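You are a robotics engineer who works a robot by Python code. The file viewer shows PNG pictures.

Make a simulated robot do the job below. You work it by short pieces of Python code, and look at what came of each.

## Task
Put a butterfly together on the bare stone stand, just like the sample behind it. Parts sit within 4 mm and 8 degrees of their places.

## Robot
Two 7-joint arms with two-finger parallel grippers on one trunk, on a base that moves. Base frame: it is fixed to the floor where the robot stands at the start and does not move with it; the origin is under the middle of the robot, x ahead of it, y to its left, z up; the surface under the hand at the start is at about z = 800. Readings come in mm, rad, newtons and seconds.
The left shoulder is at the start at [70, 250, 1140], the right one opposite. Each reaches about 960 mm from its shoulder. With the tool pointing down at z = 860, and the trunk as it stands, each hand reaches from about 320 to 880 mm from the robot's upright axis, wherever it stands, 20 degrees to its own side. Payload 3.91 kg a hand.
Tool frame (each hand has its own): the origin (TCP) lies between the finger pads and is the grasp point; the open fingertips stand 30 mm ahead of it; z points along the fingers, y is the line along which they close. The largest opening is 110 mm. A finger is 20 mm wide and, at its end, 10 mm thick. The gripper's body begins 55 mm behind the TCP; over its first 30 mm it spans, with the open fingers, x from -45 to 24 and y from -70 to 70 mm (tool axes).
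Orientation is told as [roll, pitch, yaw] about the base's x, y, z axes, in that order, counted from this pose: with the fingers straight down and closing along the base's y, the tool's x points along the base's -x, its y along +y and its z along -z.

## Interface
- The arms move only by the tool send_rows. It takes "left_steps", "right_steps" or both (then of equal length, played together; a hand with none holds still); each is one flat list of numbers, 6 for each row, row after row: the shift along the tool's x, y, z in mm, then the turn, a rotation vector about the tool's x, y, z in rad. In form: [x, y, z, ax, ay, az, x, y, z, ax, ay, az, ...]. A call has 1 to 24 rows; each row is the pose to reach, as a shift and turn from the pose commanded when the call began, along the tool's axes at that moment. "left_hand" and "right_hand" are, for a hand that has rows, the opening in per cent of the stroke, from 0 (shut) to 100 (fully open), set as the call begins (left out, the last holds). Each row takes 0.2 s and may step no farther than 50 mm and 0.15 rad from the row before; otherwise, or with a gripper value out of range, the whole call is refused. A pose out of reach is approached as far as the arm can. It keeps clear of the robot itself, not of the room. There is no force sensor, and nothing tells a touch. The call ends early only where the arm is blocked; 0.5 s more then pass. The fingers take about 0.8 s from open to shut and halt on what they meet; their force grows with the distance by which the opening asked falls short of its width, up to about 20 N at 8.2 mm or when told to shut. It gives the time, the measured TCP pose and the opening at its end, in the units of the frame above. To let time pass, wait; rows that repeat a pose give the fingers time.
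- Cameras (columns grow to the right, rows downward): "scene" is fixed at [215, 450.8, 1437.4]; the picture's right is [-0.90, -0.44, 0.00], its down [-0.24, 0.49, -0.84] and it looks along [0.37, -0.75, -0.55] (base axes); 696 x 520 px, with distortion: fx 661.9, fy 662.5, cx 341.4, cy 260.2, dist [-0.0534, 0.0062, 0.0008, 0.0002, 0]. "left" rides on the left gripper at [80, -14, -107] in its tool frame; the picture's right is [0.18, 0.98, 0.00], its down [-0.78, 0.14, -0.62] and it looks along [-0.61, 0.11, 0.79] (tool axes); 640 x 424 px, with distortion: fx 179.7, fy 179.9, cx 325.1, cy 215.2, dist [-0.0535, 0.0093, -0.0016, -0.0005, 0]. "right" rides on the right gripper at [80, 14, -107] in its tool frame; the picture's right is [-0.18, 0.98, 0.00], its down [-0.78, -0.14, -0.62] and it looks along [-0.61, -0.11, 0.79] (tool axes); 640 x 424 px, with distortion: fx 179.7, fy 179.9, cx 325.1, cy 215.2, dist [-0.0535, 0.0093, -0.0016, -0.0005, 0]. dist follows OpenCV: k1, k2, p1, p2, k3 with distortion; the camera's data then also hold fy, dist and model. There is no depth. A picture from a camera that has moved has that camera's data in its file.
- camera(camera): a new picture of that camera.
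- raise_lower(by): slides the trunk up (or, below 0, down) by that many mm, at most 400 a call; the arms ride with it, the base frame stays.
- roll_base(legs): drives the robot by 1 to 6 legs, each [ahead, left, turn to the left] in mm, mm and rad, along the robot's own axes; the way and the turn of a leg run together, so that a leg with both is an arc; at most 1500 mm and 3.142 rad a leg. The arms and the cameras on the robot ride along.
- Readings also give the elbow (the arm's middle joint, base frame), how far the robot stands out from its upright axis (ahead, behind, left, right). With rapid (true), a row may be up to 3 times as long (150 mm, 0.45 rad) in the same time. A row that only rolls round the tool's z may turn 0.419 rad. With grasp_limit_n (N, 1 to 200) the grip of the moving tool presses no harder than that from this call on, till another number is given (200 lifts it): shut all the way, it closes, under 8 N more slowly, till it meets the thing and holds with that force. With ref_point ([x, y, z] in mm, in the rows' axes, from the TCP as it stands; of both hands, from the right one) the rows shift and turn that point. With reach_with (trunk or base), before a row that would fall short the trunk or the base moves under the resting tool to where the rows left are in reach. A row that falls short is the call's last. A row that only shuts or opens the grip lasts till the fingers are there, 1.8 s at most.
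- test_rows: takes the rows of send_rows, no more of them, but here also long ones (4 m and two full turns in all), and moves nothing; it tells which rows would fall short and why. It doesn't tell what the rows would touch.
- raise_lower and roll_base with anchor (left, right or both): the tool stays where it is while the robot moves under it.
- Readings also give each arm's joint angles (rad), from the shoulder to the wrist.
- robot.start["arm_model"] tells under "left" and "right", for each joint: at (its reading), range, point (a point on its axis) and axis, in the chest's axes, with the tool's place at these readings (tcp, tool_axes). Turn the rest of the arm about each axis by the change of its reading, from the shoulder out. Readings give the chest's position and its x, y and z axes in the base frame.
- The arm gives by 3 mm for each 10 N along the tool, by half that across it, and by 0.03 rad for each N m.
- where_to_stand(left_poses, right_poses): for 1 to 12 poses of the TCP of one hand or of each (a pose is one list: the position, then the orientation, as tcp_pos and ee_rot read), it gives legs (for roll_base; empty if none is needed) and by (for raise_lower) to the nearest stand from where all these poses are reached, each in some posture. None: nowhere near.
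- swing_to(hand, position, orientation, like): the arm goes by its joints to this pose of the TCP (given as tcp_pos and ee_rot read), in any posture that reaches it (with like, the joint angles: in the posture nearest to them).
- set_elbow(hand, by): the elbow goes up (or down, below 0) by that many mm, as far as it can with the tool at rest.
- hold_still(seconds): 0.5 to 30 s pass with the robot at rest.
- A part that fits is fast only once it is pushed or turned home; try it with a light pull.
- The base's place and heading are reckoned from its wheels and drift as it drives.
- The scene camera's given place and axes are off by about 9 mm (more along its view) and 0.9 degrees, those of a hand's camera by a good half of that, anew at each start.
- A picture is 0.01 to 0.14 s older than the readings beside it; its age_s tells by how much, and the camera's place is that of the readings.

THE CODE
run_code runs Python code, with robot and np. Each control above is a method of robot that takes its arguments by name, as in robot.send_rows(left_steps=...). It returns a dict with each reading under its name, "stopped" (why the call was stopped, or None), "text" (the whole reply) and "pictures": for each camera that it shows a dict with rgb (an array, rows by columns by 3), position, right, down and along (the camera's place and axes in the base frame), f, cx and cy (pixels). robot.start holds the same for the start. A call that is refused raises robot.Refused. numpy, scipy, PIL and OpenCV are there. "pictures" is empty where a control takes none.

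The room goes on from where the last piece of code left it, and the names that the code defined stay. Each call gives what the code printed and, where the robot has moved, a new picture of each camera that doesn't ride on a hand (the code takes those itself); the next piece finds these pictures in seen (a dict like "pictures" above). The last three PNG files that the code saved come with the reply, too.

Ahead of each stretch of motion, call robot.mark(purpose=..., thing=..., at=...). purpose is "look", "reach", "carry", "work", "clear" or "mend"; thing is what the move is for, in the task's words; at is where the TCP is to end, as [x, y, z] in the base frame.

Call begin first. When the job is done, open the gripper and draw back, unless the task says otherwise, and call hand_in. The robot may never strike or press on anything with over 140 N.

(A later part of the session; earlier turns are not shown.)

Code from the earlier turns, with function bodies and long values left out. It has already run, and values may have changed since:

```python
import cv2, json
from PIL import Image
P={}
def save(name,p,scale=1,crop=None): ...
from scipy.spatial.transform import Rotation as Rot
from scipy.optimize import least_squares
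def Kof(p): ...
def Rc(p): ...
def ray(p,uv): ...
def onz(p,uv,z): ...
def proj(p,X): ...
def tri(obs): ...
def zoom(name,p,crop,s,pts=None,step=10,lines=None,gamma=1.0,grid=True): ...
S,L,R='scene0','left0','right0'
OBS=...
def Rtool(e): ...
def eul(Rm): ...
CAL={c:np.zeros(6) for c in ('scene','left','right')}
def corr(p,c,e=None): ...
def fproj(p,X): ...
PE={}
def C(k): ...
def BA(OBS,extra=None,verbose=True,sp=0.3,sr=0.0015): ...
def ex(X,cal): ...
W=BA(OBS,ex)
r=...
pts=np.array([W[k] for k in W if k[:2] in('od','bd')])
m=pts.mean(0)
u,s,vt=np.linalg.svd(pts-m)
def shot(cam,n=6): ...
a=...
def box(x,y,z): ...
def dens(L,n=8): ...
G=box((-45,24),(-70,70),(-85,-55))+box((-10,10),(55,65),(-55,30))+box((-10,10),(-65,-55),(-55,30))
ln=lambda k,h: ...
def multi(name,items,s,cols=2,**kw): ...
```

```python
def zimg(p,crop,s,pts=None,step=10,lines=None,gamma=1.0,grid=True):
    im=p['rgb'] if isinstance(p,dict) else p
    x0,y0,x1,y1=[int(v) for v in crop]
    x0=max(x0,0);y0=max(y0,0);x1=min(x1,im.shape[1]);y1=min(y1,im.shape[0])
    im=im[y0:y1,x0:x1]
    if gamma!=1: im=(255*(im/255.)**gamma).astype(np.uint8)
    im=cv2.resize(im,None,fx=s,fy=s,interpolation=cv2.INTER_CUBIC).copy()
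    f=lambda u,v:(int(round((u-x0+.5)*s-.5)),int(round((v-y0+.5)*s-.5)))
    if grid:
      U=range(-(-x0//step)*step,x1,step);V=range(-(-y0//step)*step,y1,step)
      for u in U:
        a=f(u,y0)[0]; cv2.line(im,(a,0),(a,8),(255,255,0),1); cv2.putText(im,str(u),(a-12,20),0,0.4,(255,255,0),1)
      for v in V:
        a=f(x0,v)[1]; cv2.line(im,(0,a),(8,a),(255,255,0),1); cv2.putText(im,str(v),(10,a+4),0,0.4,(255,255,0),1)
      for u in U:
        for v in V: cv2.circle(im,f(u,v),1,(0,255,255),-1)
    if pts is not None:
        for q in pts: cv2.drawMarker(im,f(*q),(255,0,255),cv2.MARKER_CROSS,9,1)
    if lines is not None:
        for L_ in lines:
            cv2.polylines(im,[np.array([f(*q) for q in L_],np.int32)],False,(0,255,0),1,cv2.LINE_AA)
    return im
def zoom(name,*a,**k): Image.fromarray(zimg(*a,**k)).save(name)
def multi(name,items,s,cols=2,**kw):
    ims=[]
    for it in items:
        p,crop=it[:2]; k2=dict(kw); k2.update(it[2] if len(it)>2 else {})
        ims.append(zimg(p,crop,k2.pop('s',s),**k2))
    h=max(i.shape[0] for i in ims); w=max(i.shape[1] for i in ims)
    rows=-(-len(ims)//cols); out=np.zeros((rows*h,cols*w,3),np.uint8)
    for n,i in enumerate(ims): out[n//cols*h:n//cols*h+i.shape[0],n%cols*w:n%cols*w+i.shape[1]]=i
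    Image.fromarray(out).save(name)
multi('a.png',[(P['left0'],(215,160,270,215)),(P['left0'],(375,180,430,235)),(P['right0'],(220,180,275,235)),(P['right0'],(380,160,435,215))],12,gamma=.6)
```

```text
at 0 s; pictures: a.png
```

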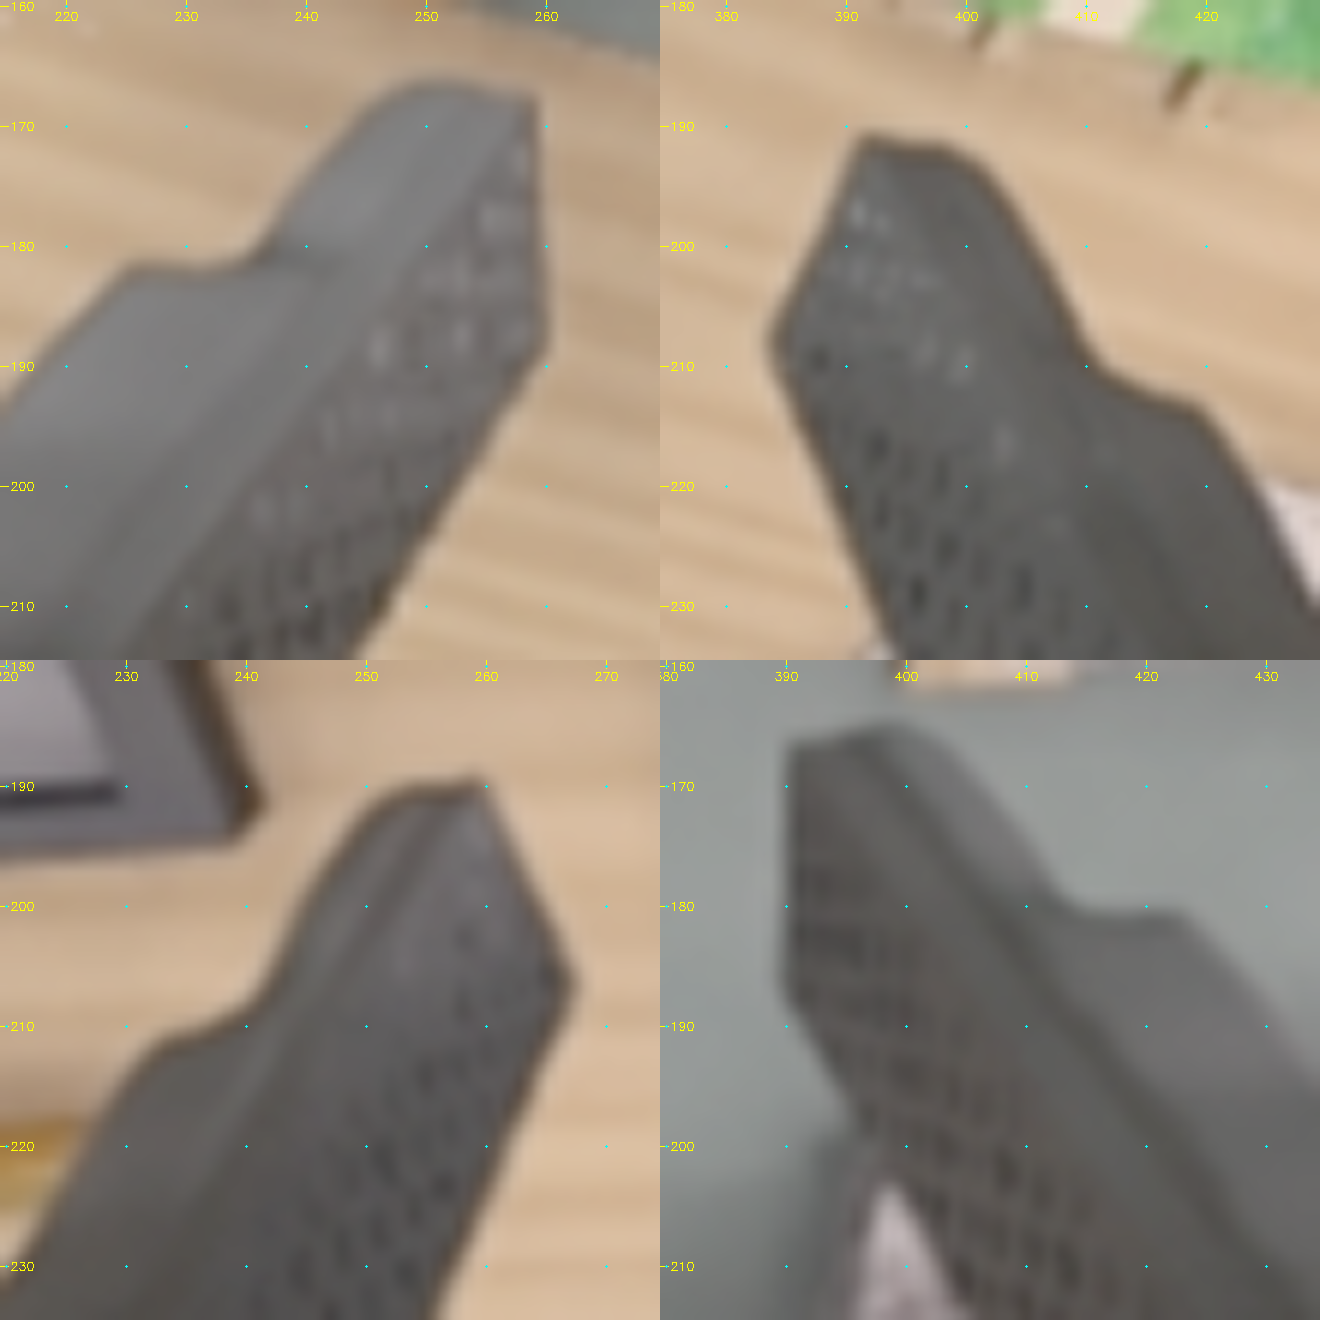

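```python
MP={'left':np.array([80,-14,-107.]),'right':np.array([80,14,-107.])}
def mkR(sg):
    al=np.array([-80,-14*sg*1.0,104.2]); 
    return None
MR={h:P[h+'0']['tR'].T@Rc(P[h+'0']) for h in('left','right')}
Mi=np.diag([1,-1,1.]); Mu=np.diag([-1,1,1.])
A=(MR['left']+Mi@MR['right']@Mu)/2; u,s,vt=np.linalg.svd(A); MR['left']=u@vt; MR['right']=Mi@MR['left']@Mu
print(MR)
def toolpose(k,e=None):
    p=P[k]; e=np.zeros(6) if e is None else e
    return p['tp']+e[:3],Rot.from_rotvec(e[3:]).as_matrix()@p['tR']
def corr(p,c,e=None):
    q=dict(p)
    if p['cam']=='scene': pos,Rm=np.array(p['position'],float),Rc(p)
    else:
        e=np.zeros(6) if e is None else e
        tR=Rot.from_rotvec(e[3:]).as_matrix()@p['tR']; pos=p['tp']+e[:3]+tR@MP[p['cam']]; Rm=tR@MR[p['cam']]
    q['position']=pos+Rm@c[:3]; q['right'],q['down'],q['along']=(Rm@Rot.from_rotvec(c[3:]).as_matrix()).T; return q
def toolcam(h,cal=None):
    p=dict(P[h+'0']); p['tp']=np.zeros(3); p['tR']=np.eye(3); return corr(p,(cal or CAL)[h])
for h in('left','right'):
    p=P[h+'0']; p['tp_read']=p['tp'].copy() if 'tp_read' not in p else p['tp_read']
    p['tR']=Rc(p)@MR[h].T; p['tp_cam']=p['position']-p['tR']@MP[h]; p['tp']=(p['tp_read']+p['tp_cam'])/2
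    print(p['tp_read'],p['tp_cam'],eul(p['tR']))
# gripper features: g=[tipx half, tip y, tip z, screw x, screw z, ya, yb, led xyz]
g0=np.array([10,55,30, 23,-62,48,25, 23,10,-88.]); gs=np.array([.4,.3,.5, 3,5,8,8, 3,8,8.])
def gpts(g):
    return {'t+-':[g[0],-g[1],g[2]],'t--':[-g[0],-g[1],g[2]],'t++':[g[0],g[1],g[2]],'t-+':[-g[0],g[1],g[2]],
     's1':[g[3],-g[5],g[4]],'s2':[g[3],-g[6],g[4]],'s3':[g[3],g[6],g[4]],'s4':[g[3],g[5],g[4]],'led':list(g[7:10])}
GO={'left':{'t+-':(259.3,167.3),'t--':(260.3,188.3),'t++':(391.3,190.3),'t-+':(383.3,208),'s1':(204.5,244.7),'s2':(263.8,253),'s3':(398.2,269.6),'s4':(445.7,274.8),'led':(360.6,335.3)},
'right':{'t+-':(259.8,189.2),'t--':(267.7,206.7),'t++':(390,166.5),'t-+':(389.4,187.5),'s1':(205.7,270.2),'s2':(251,265.4),'s3':(380,250),'s4':(438.3,242.3),'led':(330.2,323.9)}}
# gripper features seen by another camera: (picture, pose key, feature, uv)
GX=[('scene0','right0','t--',(469.5,154.5)),('scene0','right0','t+-',(481,156.7)),('scene0','left0','t--',(143,229.9)),('scene0','left0','t+-',(157,233.7)),('scene0','left0','s1',(146.7,151.5)),('scene0','left0','s2',(131,160.2)),('scene0','left0','s3',(89.5,184))]
GG=g0.copy(); WW={}
def BA(OBS,extra=None,verbose=True,sp=0.6,sr=0.0015,only=None):
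    global GG
    names=list(OBS); pics=sorted({c for o in OBS.values() for c in o}); hp=sorted({c for c in pics if P[c]['cam']!='scene'}|{g[1] for g in GX})
    X0=np.array([WW[n] if n in WW else tri([(C(c),uv) for c,uv in OBS[n].items()])[0] if len(OBS[n])>1 else onz(C(list(OBS[n])[0]),list(OBS[n].values())[0],830) for n in names])
    x0=np.r_[CAL['scene'],CAL['left'],CAL['right'],GG-g0,np.concatenate([PE.get(c,np.zeros(6)) for c in hp]),X0.ravel()]
    idx={c:([i for i,n in enumerate(names) if c in OBS[n]],np.array([OBS[n][c][:2] for n in names if c in OBS[n]])) for c in pics}
    sig=np.r_[[4,4,7],[.009]*3,[2.5,2.5,4],[.0055]*3,[2.5,2.5,4],[.0055]*3,gs,np.tile([sp]*3+[sr]*3,len(hp))]
    n0=len(sig)
    def unp(x):
        cal={'scene':x[:6],'left':x[6:12],'right':x[12:18]}; pe={c:x[28+6*i:34+6*i] for i,c in enumerate(hp)}
        return cal,pe,x[n0:].reshape(-1,3),g0+x[18:28]
    def rob(d):
        nr=np.linalg.norm(d,axis=1,keepdims=True)+1e-9
        return (d*np.sqrt(8*(np.sqrt(1+nr**2/4)-1)+1e-18)/nr).ravel()
    def gres(cal,pe,g):
        gp=gpts(g); r=[]
        for h in GO: r.append(fproj(toolcam(h,cal),np.array([gp[k] for k in GO[h]]))-np.array(list(GO[h].values())))
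        for c,k,n,uv in GX:
            tp,tR=toolpose(k,pe[k]); r.append(fproj(corr(P[c],cal[P[c]['cam']],pe.get(c)),tp+tR@gp[n])-uv)
        return np.concatenate(r)
    def f(x):
        cal,pe,X,g=unp(x); r=[x[:n0]/sig]
        for c in pics: r.append(rob((fproj(corr(P[c],cal[P[c]['cam']],pe.get(c)),X[idx[c][0]])-idx[c][1])/0.4))
        r.append(rob(gres(cal,pe,g)/0.4))
        if extra: r.append(np.array(extra(dict(zip(names,X)),cal),float))
        return np.concatenate(r)
    s=least_squares(f,x0,x_scale='jac',max_nfev=25)
    cal,pe,X,GG=unp(s.x); CAL.update(cal); PE.update(pe)
    cov=np.linalg.pinv(s.jac.T@s.jac); sd=np.sqrt(np.diag(cov))
    print('cost',round(s.cost,1),'dof',len(s.fun)-len(s.x)); print(cal,'\nsd',sd[:18],'\ng',GG)
    for c in hp: print(c,pe[c][:3].round(1),(pe[c][3:]*1000).round(1))
    if verbose=='g': print(gres(cal,pe,GG).round(1).tolist())
    WW.update(dict(zip(names,X)))
    if verbose:
      for i,n in enumerate(names):
        res={c:np.round(fproj(C(c),X[i])[0]-uv[:2],1).tolist() for c,uv in OBS[n].items()}
        if (only is None and n[:2] not in('od','bd')) or (only and n.startswith(only)) or max(np.abs(v).max() for v in res.values())>1.2:
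            print(n,X[i].round(1),sd[n0+3*i:n0+3*i+3].round(1),res)
    return WW
W=BA(OBS,ex,'g')
```

```text
{'left': array([[ 0.178, -0.775, -0.606],
       [ 0.984,  0.14 ,  0.109],
       [ 0.   , -0.616,  0.788]]), 'right': array([[-0.178, -0.775, -0.606],
       [ 0.984, -0.14 , -0.109],
       [-0.   , -0.616,  0.788]])}
[ 635.9   95.2 1129.5] [ 634.338   96.516 1128.721] [0.002 0.001 0.001]
[ 436.8 -377.4 1059.2] [ 438.126 -377.978 1059.667] [-0.     0.002  0.   ]
cost 45.8 dof 139
{'scene': array([-4.211,  6.336, -3.817, -0.001, -0.005, -0.003]), 'left': array([ 1.096,  3.053,  4.747,  0.008, -0.011, -0.009]), 'right': array([ 1.349,  3.336,  2.547,  0.001, -0.004,  0.006])} 
sd [1.621 1.479 1.704 0.002 0.002 0.002 0.189 0.472 0.657 0.002 0.002 0.001 0.216 0.475 0.664 0.002 0.002 0.001] 
g [  9.5    55.52   30.015  23.246 -64.006  45.525  25.021  24.402   6.392 -87.837]
left0 [-0.2 -0.3  0.4] [-1.   1.1  0.8]
right0 [ 0.2  0.1 -0.3] [ 0.1 -0.3 -0.9]
[[0.1, 0.3], [-0.0, -0.1], [-0.1, 0.0], [-0.2, 0.1], [-0.0, -0.2], [0.2, -0.1], [0.0, 0.1], [0.0, 0.1], [-0.0, -0.0], [0.2, -0.2], [0.4, -0.2], [-0.1, 0.2], [-0.1, -0.4], [-0.1, 0.2], [-0.1, 0.1], [0.1, 0.0], [-0.1, -0.1], [0.0, 0.0], [-0.4, -0.3], [0.5, -0.1], [-0.3, -0.5], [0.7, 0.0], [-0.0, 0.1], [0.1, 0.2], [-0.1, -0.0]]
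matFR [ 698.1 -520.2  806.5] [1.5 1.7 1.4] {'scene0': [0.1, -0.0], 'right0': [0.1, 0.2]}
matNR [ 362.7 -482.6  806.5] [1.  1.3 1.4] {'scene0': [-0.4, -0.0], 'right0': [-0.1, -0.3]}
matFL [768.  114.4 806.6] [1.4 1.  1.4] {'scene0': [-0.1, -0.1], 'right0': [-0.2, -0.3], 'left0': [0.2, -0.1]}
stFL [ 525.8 -130.   828.8] [0.9 0.7 1.1] {'scene0': [-0.6, -0.5], 'left0': [0.1, -0.2], 'right0': [-0.2, -0.8]}
stFR [ 515.4 -228.6  829. ] [0.8 0.8 1.1] {'scene0': [-0.1, 0.0], 'left0': [0.4, -0.2], 'right0': [-0.5, -0.1]}
stNR [ 416.6 -219.2  828.6] [0.8 0.8 1.1] {'scene0': [0.0, -0.5], 'right0': [0.3, -0.1]}
stNL [ 427.6 -120.7  828.9] [0.9 0.7 1.1] {'scene0': [-0.2, 0.0], 'right0': [-0.2, -0.2]}
post [ 472.1 -173.8  880. ] [0.8 0.7 1.1] {'scene0': [0.0, 0.0], 'right0': [0.0, 0.0]}
ballL [ 446.  -273.2  862.3] [0.8 0.8 1.1] {'scene0': [-0.1, -0.0], 'right0': [-0.0, -0.1]}
ballR [ 442.1 -308.9  862.3] [0.8 0.8 1.1] {'scene0': [-0.3, -0.2], 'right0': [-0.1, -0.4]}
sballL [ 714.9 -183.4  936.8] [1.7 2.2 2.1] {'scene0': [0.2, -0.1], 'left0': [0.2, 0.1]}
sballR [ 710.8 -219.1  936.8] [1.7 2.4 2.1] {'scene0': [0.1, -0.1], 'left0': [0.1, 0.0]}
stail [ 580.1 -186.3  884.1] [1.  1.7 1.8] {'scene0': [-0.2, 0.2], 'left0': [-0.2, -0.1]}
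btail [618.   13.  826.5] [1.1 0.9 1.6] {'left0': [-0.1, 0.1], 'right0': [0.1, -0.2]}
bhole [723.9 -69.  837.5] [1.8 1.6 2.3] {'scene0': [0.2, -0.0], 'left0': [0.2, 0.2]}
sstNL [ 619.7 -138.4  831.3] [1.3 1.7 2.2] {'scene0': [-0.4, 0.2], 'left0': [-0.4, -0.3]}
sstFL [ 719.6 -152.3  827.1] [2.  2.3 2.8] {'scene0': [0.3, -0.1], 'left0': [0.4, 0.3]}
hLB_NR [559.2  17.8 819. ] [0.9 0.7 1.2] {'scene0': [0.1, -0.3], 'left0': [0.2, -0.2], 'right0': [0.6, 0.8]}
hLB_NL [562.6  50.6 819.8] [0.9 0.8 1.2] {'scene0': [0.1, 0.3], 'left0': [-0.2, -0.1], 'right0': [0.0, 0.4]}
hLO_NL [473.2  56.5 820. ] [0.9 0.7 1.2] {'scene0': [0.2, 0.4], 'left0': [-0.2, 0.2], 'right0': [-0.0, 0.1]}
hLO_FL [491.1  54.3 819.8] [0.9 0.8 1.2] {'scene0': [-0.2, 0.2], 'left0': [-0.3, -0.2]}
hLO_NR [469.   20.3 819.8] [0.9 0.8 1.1] {'scene0': [0.1, 0.1], 'right0': [-0.0, 0.2]}
hRO_NL [ 515.9 -379.8  820. ] [1.  1.1 1.2] {'scene0': [0.1, 0.6], 'right0': [-0.3, 0.3]}
hRO_NR [ 511.2 -417.1  819.7] [1.  1.1 1.2] {'scene0': [0.0, 0.0], 'right0': [-0.0, 0.0]}
hRB_NL [ 428.1 -365.8  819.6] [0.9 1.  1.2] {'scene0': [0.5, 0.1], 'right0': [0.2, 0.5]}
hRB_NR [ 423.2 -399.5  819.7] [0.9 1.  1.2] {'scene0': [0.1, 0.1], 'right0': [-0.0, 0.1]}
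hA_NL [ 435.5 -278.4  819.6] [0.9 0.8 1.1] {'scene0': [0.3, 0.0], 'right0': [0.2, 0.3]}
hA_NR [ 432.1 -301.4  819.5] [0.9 0.9 1.1] {'scene0': [0.1, -0.2], 'right0': [0.2, -0.0]}
at 0 s; pictures: none, as the robot has not moved
```

```python
multi('a.png',[(P['scene0'],(165,333,222,420)),(P['left0'],(235,100,295,167),{'s':14})],13,gamma=.7)
multi('b.png',[(P['scene0'],(218,228,320,320))],13,gamma=.55,cols=1)
multi('c.png',[(P['left0'],(135,55,220,165))],11,gamma=.6,cols=1)
```

```text
at 0 s; pictures: a.png, b.png, c.png
```

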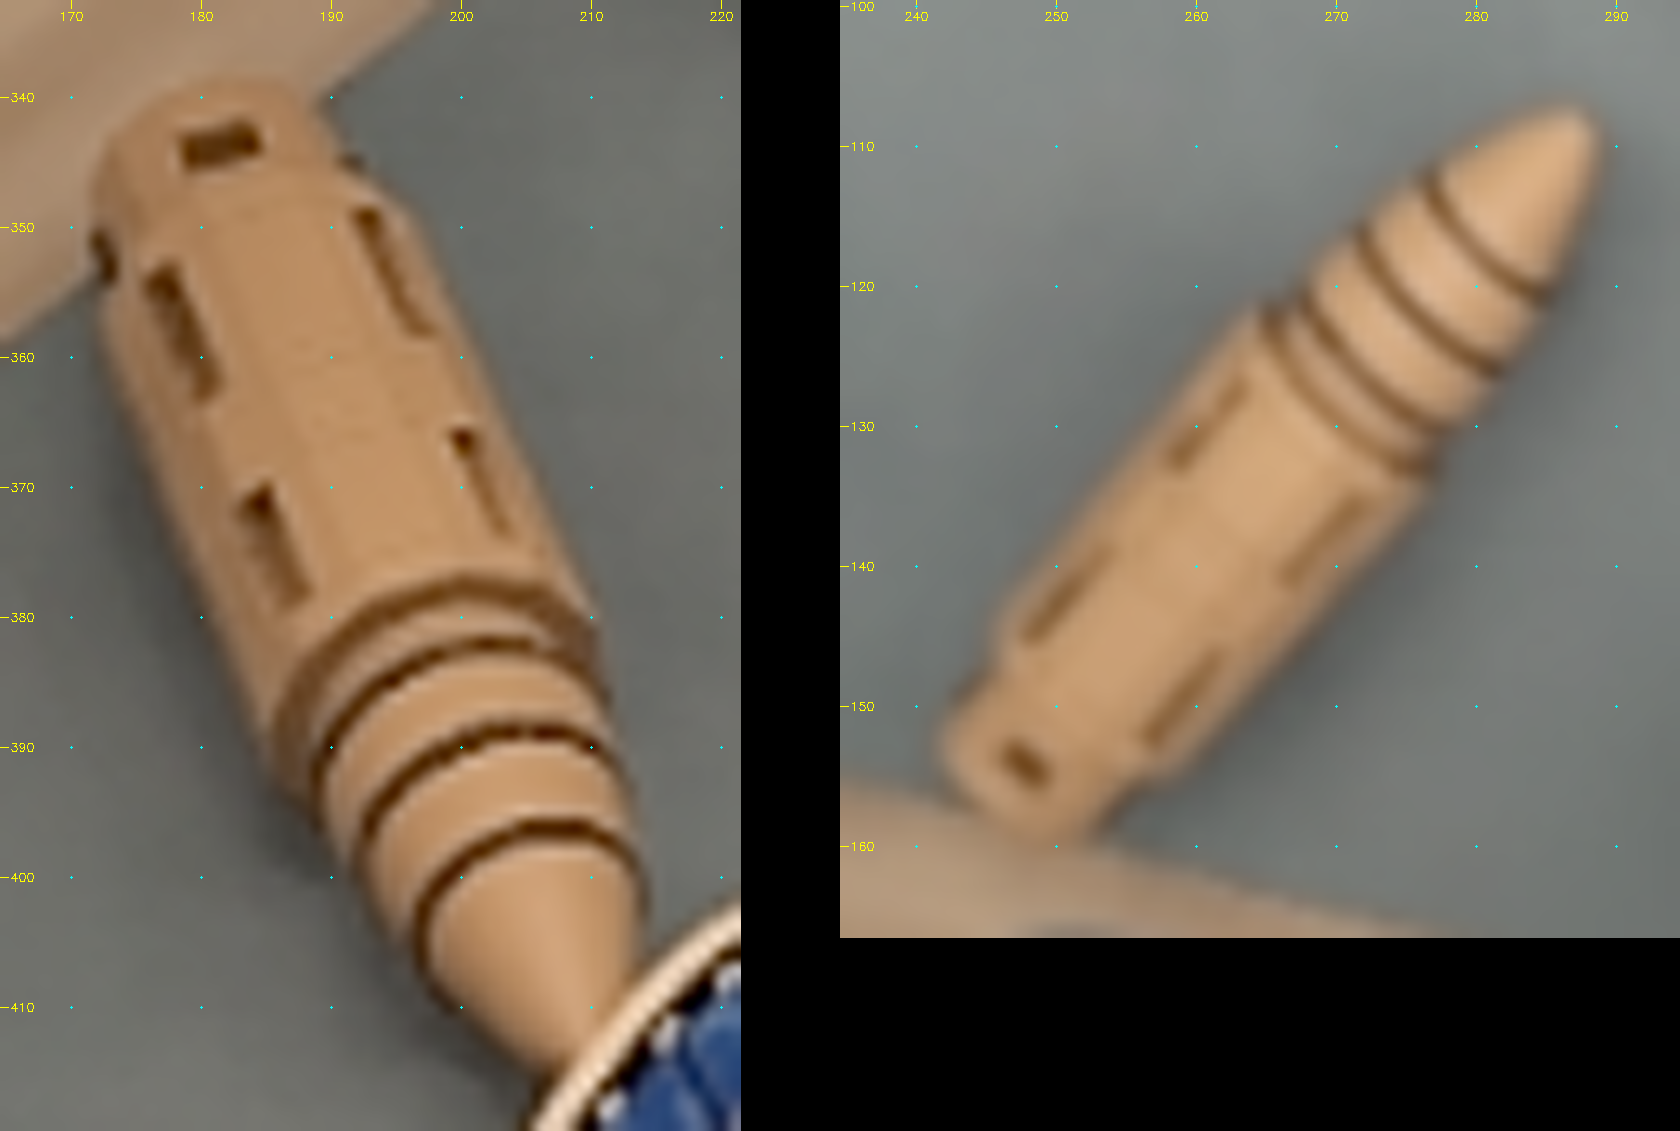

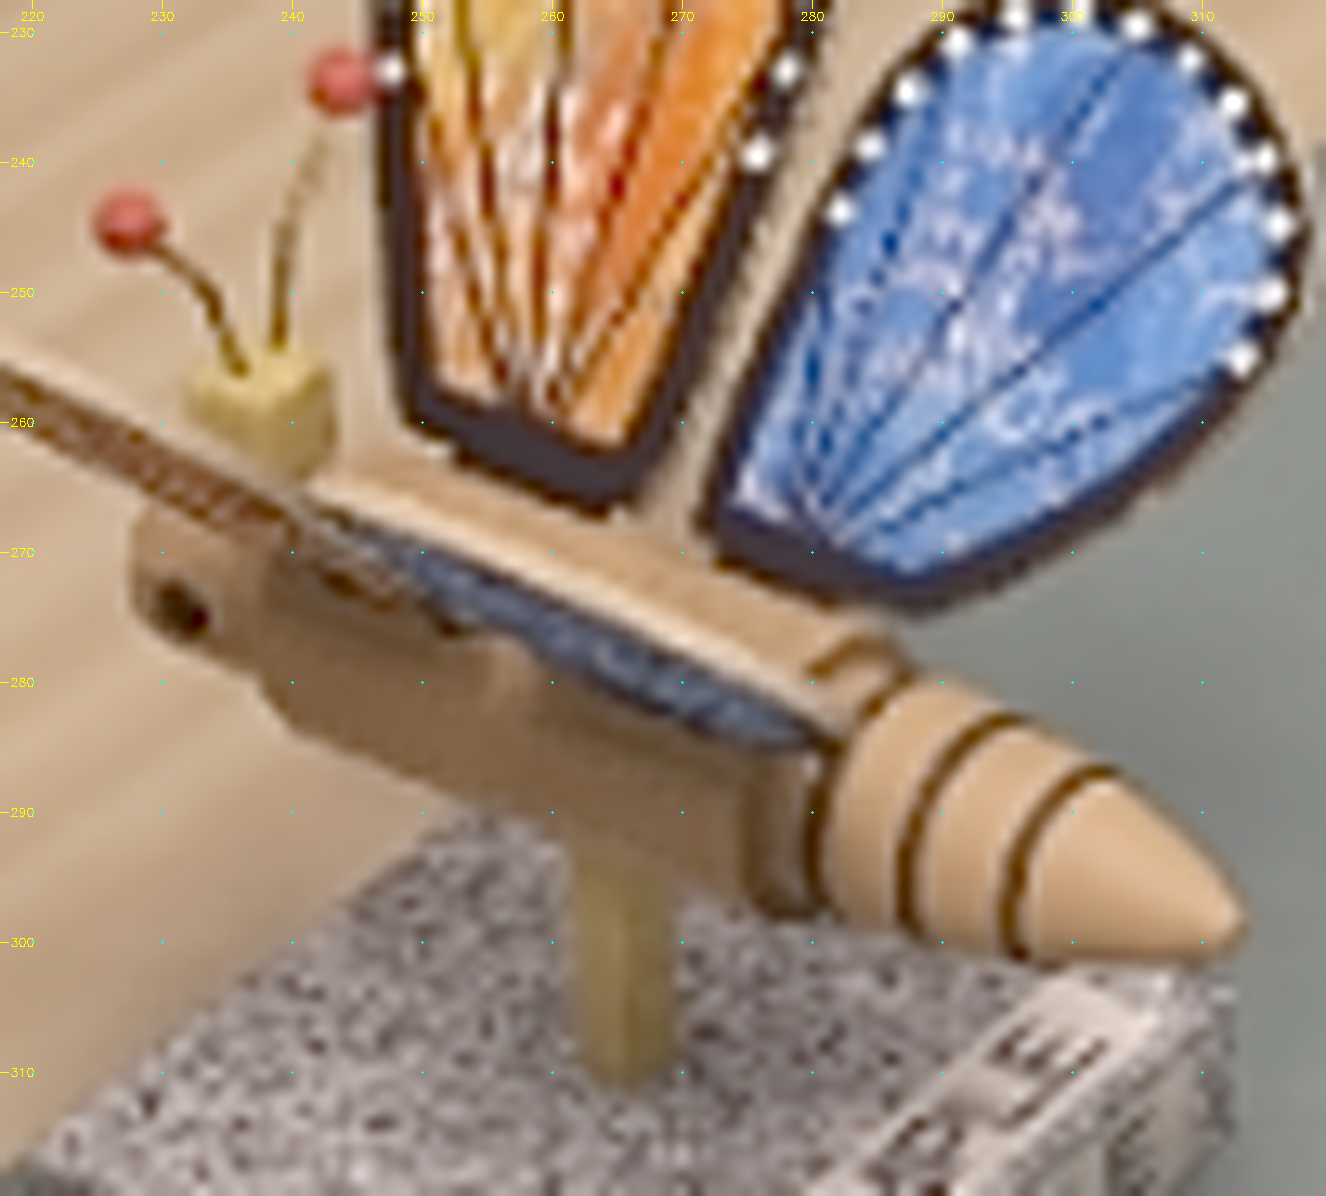

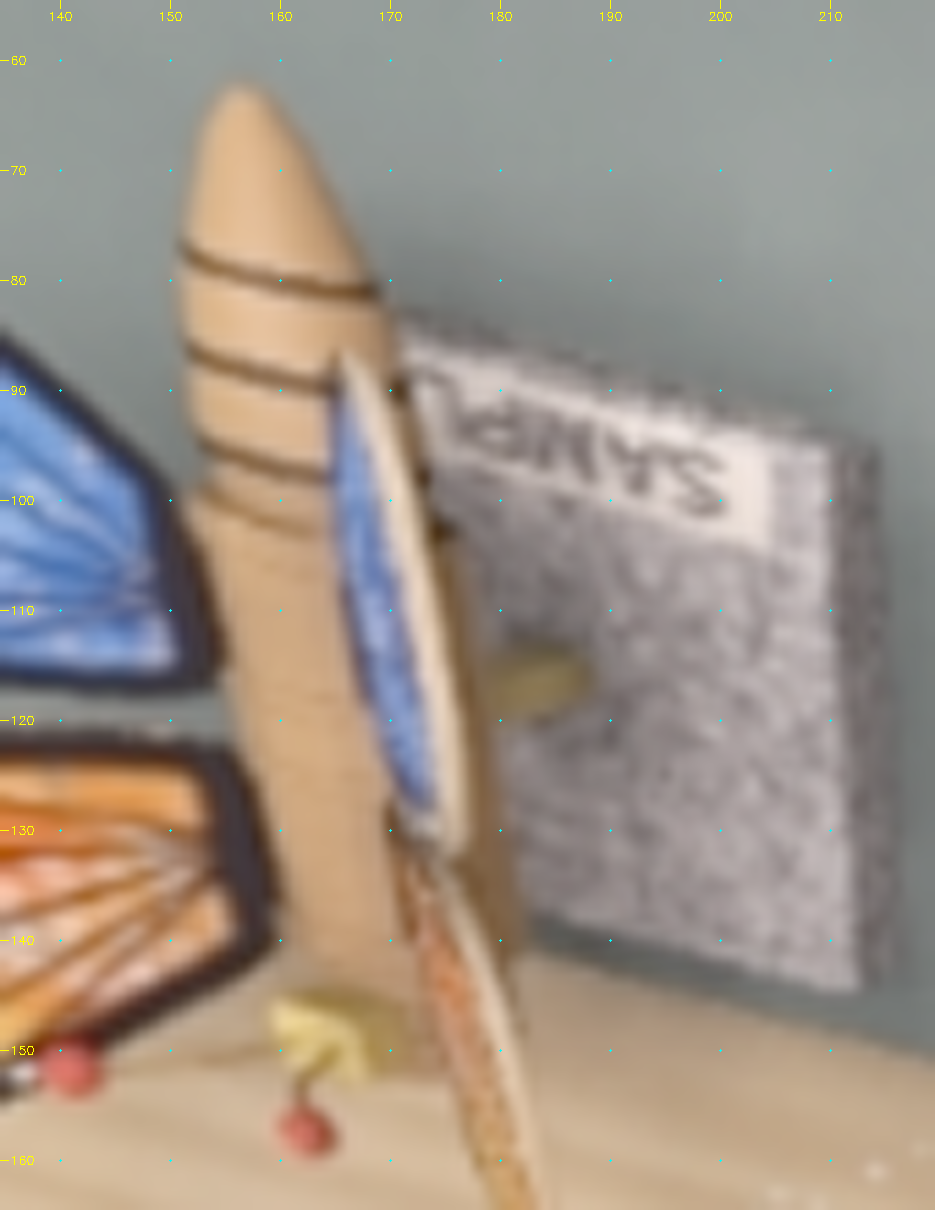

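```python
new={'bFL':{S:(178.6,358.2),L:(259.1,149.4)},'bFR':{S:(194.8,353.5),L:(250.8,142.1)},'bRL':{S:(185.6,374.5),L:(269.3,138.2)},'bRR':{S:(201.6,369.8),L:(260.9,129.8),R:(484.3,209.1)},
'spostb':{S:(265.6,309.3),L:(185.5,116.2)},'sLtip':{S:(185.5,242),L:(186.7,183.3)}}
for k,o in new.items():
    W[k],e=tri([(C(c),uv) for c,uv in o.items()]); print(k,W[k],e)
def Rz(a): return Rot.from_euler('z',a).as_matrix()
bc=np.mean([W[k] for k in('bFL','bFR','bRL','bRR')],0); d=W['bhole']-W['btail']; by=np.arctan2(d[1],d[0]); print(bc,np.degrees(by))
for k in('bFL','bFR','bRL','bRR','bhole','btail'): print(k,(W[k]-bc)@Rz(by))
sa=(W['sballL']+W['sballR'])/2; d=sa-W['stail']; sy=np.arctan2(d[1],d[0]); print('sample yaw',np.degrees(sy))
so=W['spostb'].copy()
for k in('sballL','sballR','stail','sLtip','od0','od8','od11','bd0','bd6','bd11','sstNL','sstFL'): print(k,(W[k]-so)@Rz(sy))
sw=np.array([(W[k]-so)@Rz(sy) for k in W if k[:2] in('od','bd')]); swl=sw*[1,-1,1]@Rz(sy).T+so
for back in (0,10,20):
    tp=bc+Rz(by)@[-back,0,0]; tp[2]=841
    q=(swl-tp)@Rtool([0,0,by]); i=np.argsort(-q[:,1])[:5]; print(back,tp,q[i].round(0).tolist())
```

```text
bFL [708.603 -42.915 837.624] [0.2, 0.2]
bFR [695.724 -60.912 836.831] [0.1, 0.1]
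bRL [680.001 -20.466 838.733] [0.1, 0.1]
bRR [666.65  -38.028 837.591] [0.6, 0.2, 0.4]
spostb [ 668.426 -198.726  827.117] [0.5, 0.5]
sLtip [ 744.508 -132.395  961.841] [1.1, 1.1]
[687.744 -40.58  837.695] -37.73414181904216
bFL [17.925 10.919 -0.07 ]
bFR [ 18.754 -11.196  -0.864]
bRL [-18.434  11.168   1.038]
bRR [-18.245 -10.891  -0.104]
bhole [45.995 -0.337 -0.206]
btail [-87.938  -0.337 -11.147]
sample yaw -6.410690757710084
sballL [ 44.477  20.41  109.691]
sballR [ 44.423 -15.487 109.689]
stail [-89.19    2.462  56.941]
sLtip [ 68.2    74.411 134.724]
od0 [  2.938 -37.655 102.336]
od8 [ 51.193 -72.288 141.182]
od11 [ 65.64 -58.9  126.94]
bd0 [ -9.867 -35.507 100.189]
bd6 [-37.187 -55.427 123.139]
bd11 [-65.216 -40.564 105.694]
sstNL [-55.141  54.516   4.175]
sstFL [45.702 51.889 -0.006]
0 [687.744 -40.58  841.   ] [[-96.0, -44.0, -126.0], [-104.0, -47.0, -120.0], [-88.0, -49.0, -127.0], [-107.0, -52.0, -113.0], [-80.0, -55.0, -127.0]]
10 [679.836 -34.46  841.   ] [[-106.0, -44.0, -126.0], [-114.0, -47.0, -120.0], [-98.0, -49.0, -127.0], [-117.0, -52.0, -113.0], [-90.0, -55.0, -127.0]]
20 [671.927 -28.34  841.   ] [[-116.0, -44.0, -126.0], [-124.0, -47.0, -120.0], [-108.0, -49.0, -127.0], [-127.0, -52.0, -113.0], [-100.0, -55.0, -127.0]]
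at 0 s; pictures: none, as the robot has not moved
```

```python
from scipy.interpolate import PchipInterpolator
CMD={h:[P[h+'0']['tp'].copy(),Rtool([0,0,0])] for h in('left','right')}
LAST=dict(robot.start); LOG=[]
def path(h,wps,v=40.,w=0.12):
    p0,Rm=CMD[h]
    Q=[np.zeros(6)]+[np.r_[(np.array(p,float)-p0)@Rm,Rot.from_matrix(Rm.T@Rr).as_rotvec()] for p,Rr in wps]
    Q=np.array(Q); dq=np.diff(Q,axis=0)
    T=np.r_[0,np.cumsum(np.maximum(np.maximum(np.linalg.norm(dq[:,:3],axis=1)/v,np.linalg.norm(dq[:,3:],axis=1)/w),1e-3))]
    return PchipInterpolator(T,Q),T[-1]
def ease(n):
    wt=np.ones(n)
    if n>=3: wt[0]=.6; wt[-1]=.45
    if n>=5: wt[-2]=.85
    return np.cumsum(wt)/wt.sum()
def mkrows(plan,v=40.,w=0.12,n=None):
    ps={h:path(h,wps,v,w) for h,wps in plan.items()}
    n=n or max(1,int(np.ceil(max(T for _,T in ps.values())*1.05+0.3)))
    while True:
        rows={h:f(ease(n)*T) for h,(f,T) in ps.items()}
        ok=True
        for q in rows.values():
            qq=np.vstack([np.zeros(6),q]); rr=Rot.from_rotvec(qq[:,3:])
            if np.linalg.norm(np.diff(qq[:,:3],axis=0),axis=1).max()>49 or (rr[:-1].inv()*rr[1:]).magnitude().max()>.147: ok=False
        if ok: return rows
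        n+=1
def show(r):
    print('t',r.get('clock'),'stopped',r['stopped'])
    for h in('left','right'):
        p=np.array(r[h+'_tcp_pos']); Rm=Rtool(r[h+'_ee_rot'])
        print(h,p,r[h+'_ee_rot'],'w',r[h+'_gripper_width'],'| read-cmd',(p-CMD[h][0]).round(1),(Rot.from_matrix(Rm@CMD[h][1].T).as_rotvec()*1000).round(0),'q',r[h+'_joint angles'])
def test(plan,**k):
    rows=mkrows(plan,**k); print({h:len(q) for h,q in rows.items()})
    print(robot.test_rows(**{h+'_steps':q.ravel().tolist() for h,q in rows.items()})['text'])
def go(plan,v=40.,w=0.12,n=None,hold=0,**kw):
    global LAST
    rows=mkrows(plan,v,w,n)
    if hold: rows={h:np.vstack([q]+[q[-1]]*hold) for h,q in rows.items()}
    assert all(len(q)<=24 for q in rows.values()),[len(q) for q in rows.values()]
    r=robot.send_rows(**{h+'_steps':q.ravel().tolist() for h,q in rows.items()},**kw)
    for h,wps in plan.items(): CMD[h]=[np.array(wps[-1][0],float),wps[-1][1]]
    LAST=r; LOG.append((r,{h:list(CMD[h]) for h in CMD})); show(r); return r
def grip(h,pc,**kw): return go({h:[tuple(CMD[h])]},n=1,**{h+'_hand':pc},**kw)
def take(key,cam,n=6):
    p=shot(cam,n); P[key]=p
    if cam!='scene':
        p['tR']=Rc(p)@MR[cam].T; p['tp_cam']=p['position']-p['tR']@MP[cam]; p['tp_read']=np.array(LAST[cam+'_tcp_pos']); p['tp']=(p['tp_cam']+p['tp_read'])/2
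        p['cmd']=list(CMD[cam])
        print(key,'cam-cmd',(p['tp_cam']-CMD[cam][0]).round(1),'read-cmd',(p['tp_read']-CMD[cam][0]).round(1),(Rot.from_matrix(p['tR']@CMD[cam][1].T).as_rotvec()*1000).round(1))
    return p
Rb=Rtool([0,0,by])
plan={'left':[([680,-22,1000],Rtool([0,0,by*.85])),([687.7,-40.6,915],Rb)]}
test(plan)
test({'left':[([687.7,-40.6,915],Rb),([687.7,-40.6,841],Rb),([670,-30,950],Rb),([472,-174,950],Rtool([0,0,-.1])),([472,-174,900],Rtool([0,0,-.1]))]})
```

```text
{'left': 9}
every row is in reach
{'left': 23}
every row is in reach
at 0 s; pictures: scene
```

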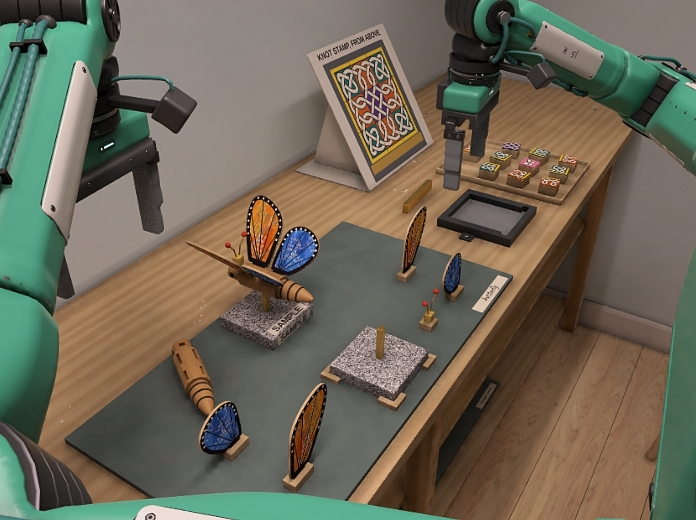

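```python
robot.mark(purpose='reach',thing='butterfly body',at=[687.7,-40.6,841])
r=go(plan,left_hand=60)
take('l1','left'); take('s1','scene')
save('a.png',P['l1'],2)
```

```text
t 2.5 stopped None
left [688.5 -41.5 915.1] [0.0, 0.002, -0.652] w 66.0 | read-cmd [ 0.8 -0.9  0.1] [1. 2. 7.] q [1.478, 0.079, -1.503, 1.084, 1.459, -1.581, 0.351]
right [ 436.9 -377.1 1059.2] [0.001, 0.002, 0.0] w 110.0 | read-cmd [-0.6  0.6 -0.2] [ 1.  2. -0.] q [1.119, 1.232, -0.71, 2.159, -1.452, 2.007, -2.253]
l1 cam-cmd [-0.5 -0.8 -0.9] read-cmd [ 0.8 -0.9  0.1] [4.8 2.9 5.9]
at 2 s; pictures: scene, a.png
```

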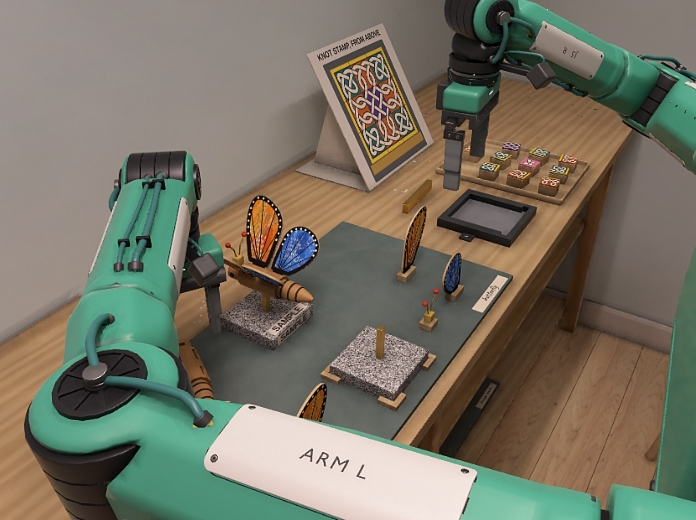

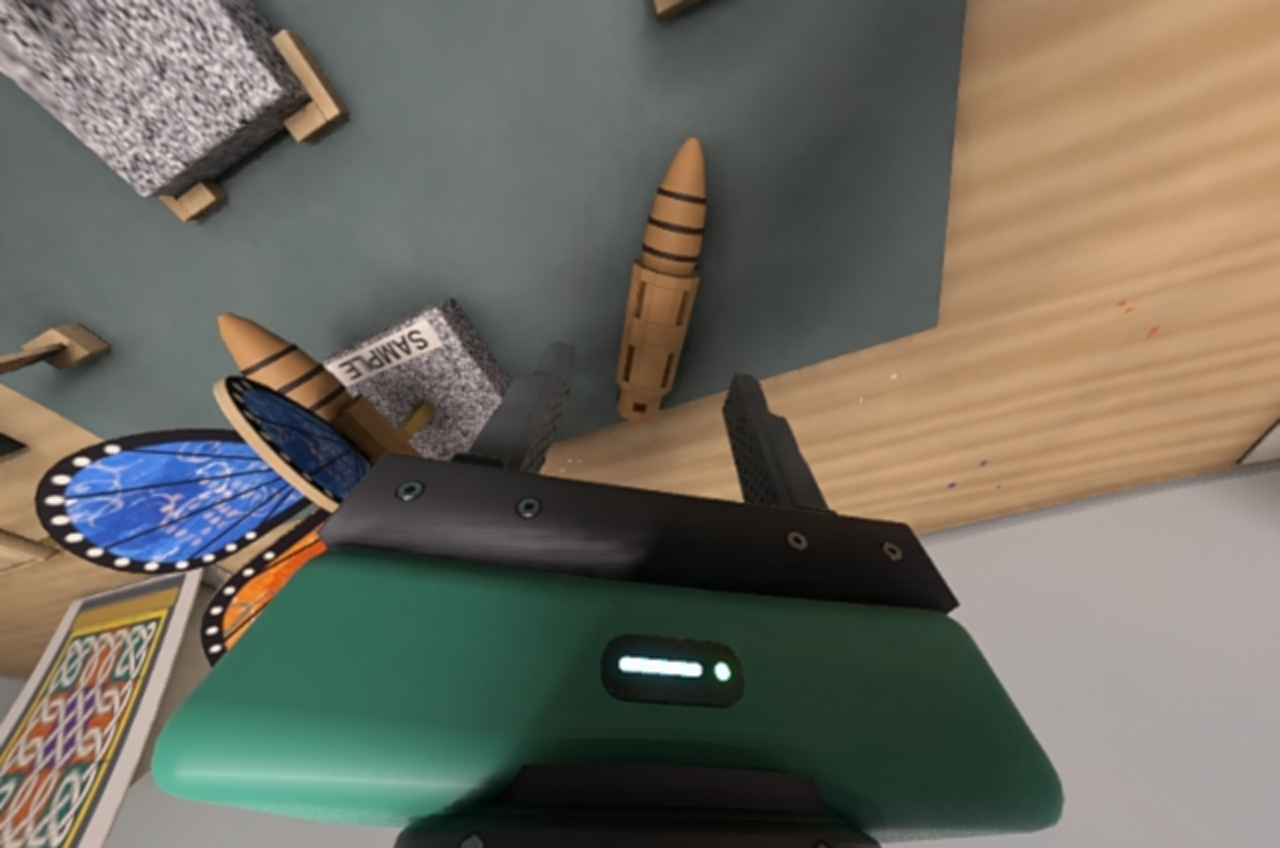

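```python
r=robot.hold_still(seconds=0.5); LAST=r; show(r)
take('l1','left')
pr=lambda k,ns:[fproj(C(k),W[n])[0] for n in ns]
multi('a.png',[(P['l1'],(295,60,365,140),{'pts':pr('l1',['btail'])}),(P['l1'],(295,135,365,215),{'pts':pr('l1',['bFL','bFR','bRL','bRR','bhole'])})],12,gamma=.7)
multi('b.png',[(P['l1'],(0,0,260,290),{'pts':pr('l1',[k for k in W if k[0] in 'sb' or k[:3]=='hRO'])})],5,cols=1,gamma=.7)
```

```text
t 3.0 stopped None
left [689.  -41.7 915. ] [0.0, 0.005, -0.659] w 66.0 | read-cmd [ 1.3 -1.1  0. ] [ 3.  4. -0.] q [1.478, 0.075, -1.503, 1.08, 1.459, -1.583, 0.34]
right [ 436.9 -377.2 1059.2] [0.001, 0.002, 0.0] w 110.0 | read-cmd [-0.6  0.5 -0.2] [ 1.  2. -0.] q [1.119, 1.232, -0.71, 2.159, -1.452, 2.007, -2.253]
l1 cam-cmd [-0.5 -0.9 -1.6] read-cmd [ 1.3 -1.1  0. ] [ 4.4  5.9 -1.2]
at 3 s; pictures: scene, a.png, b.png
```

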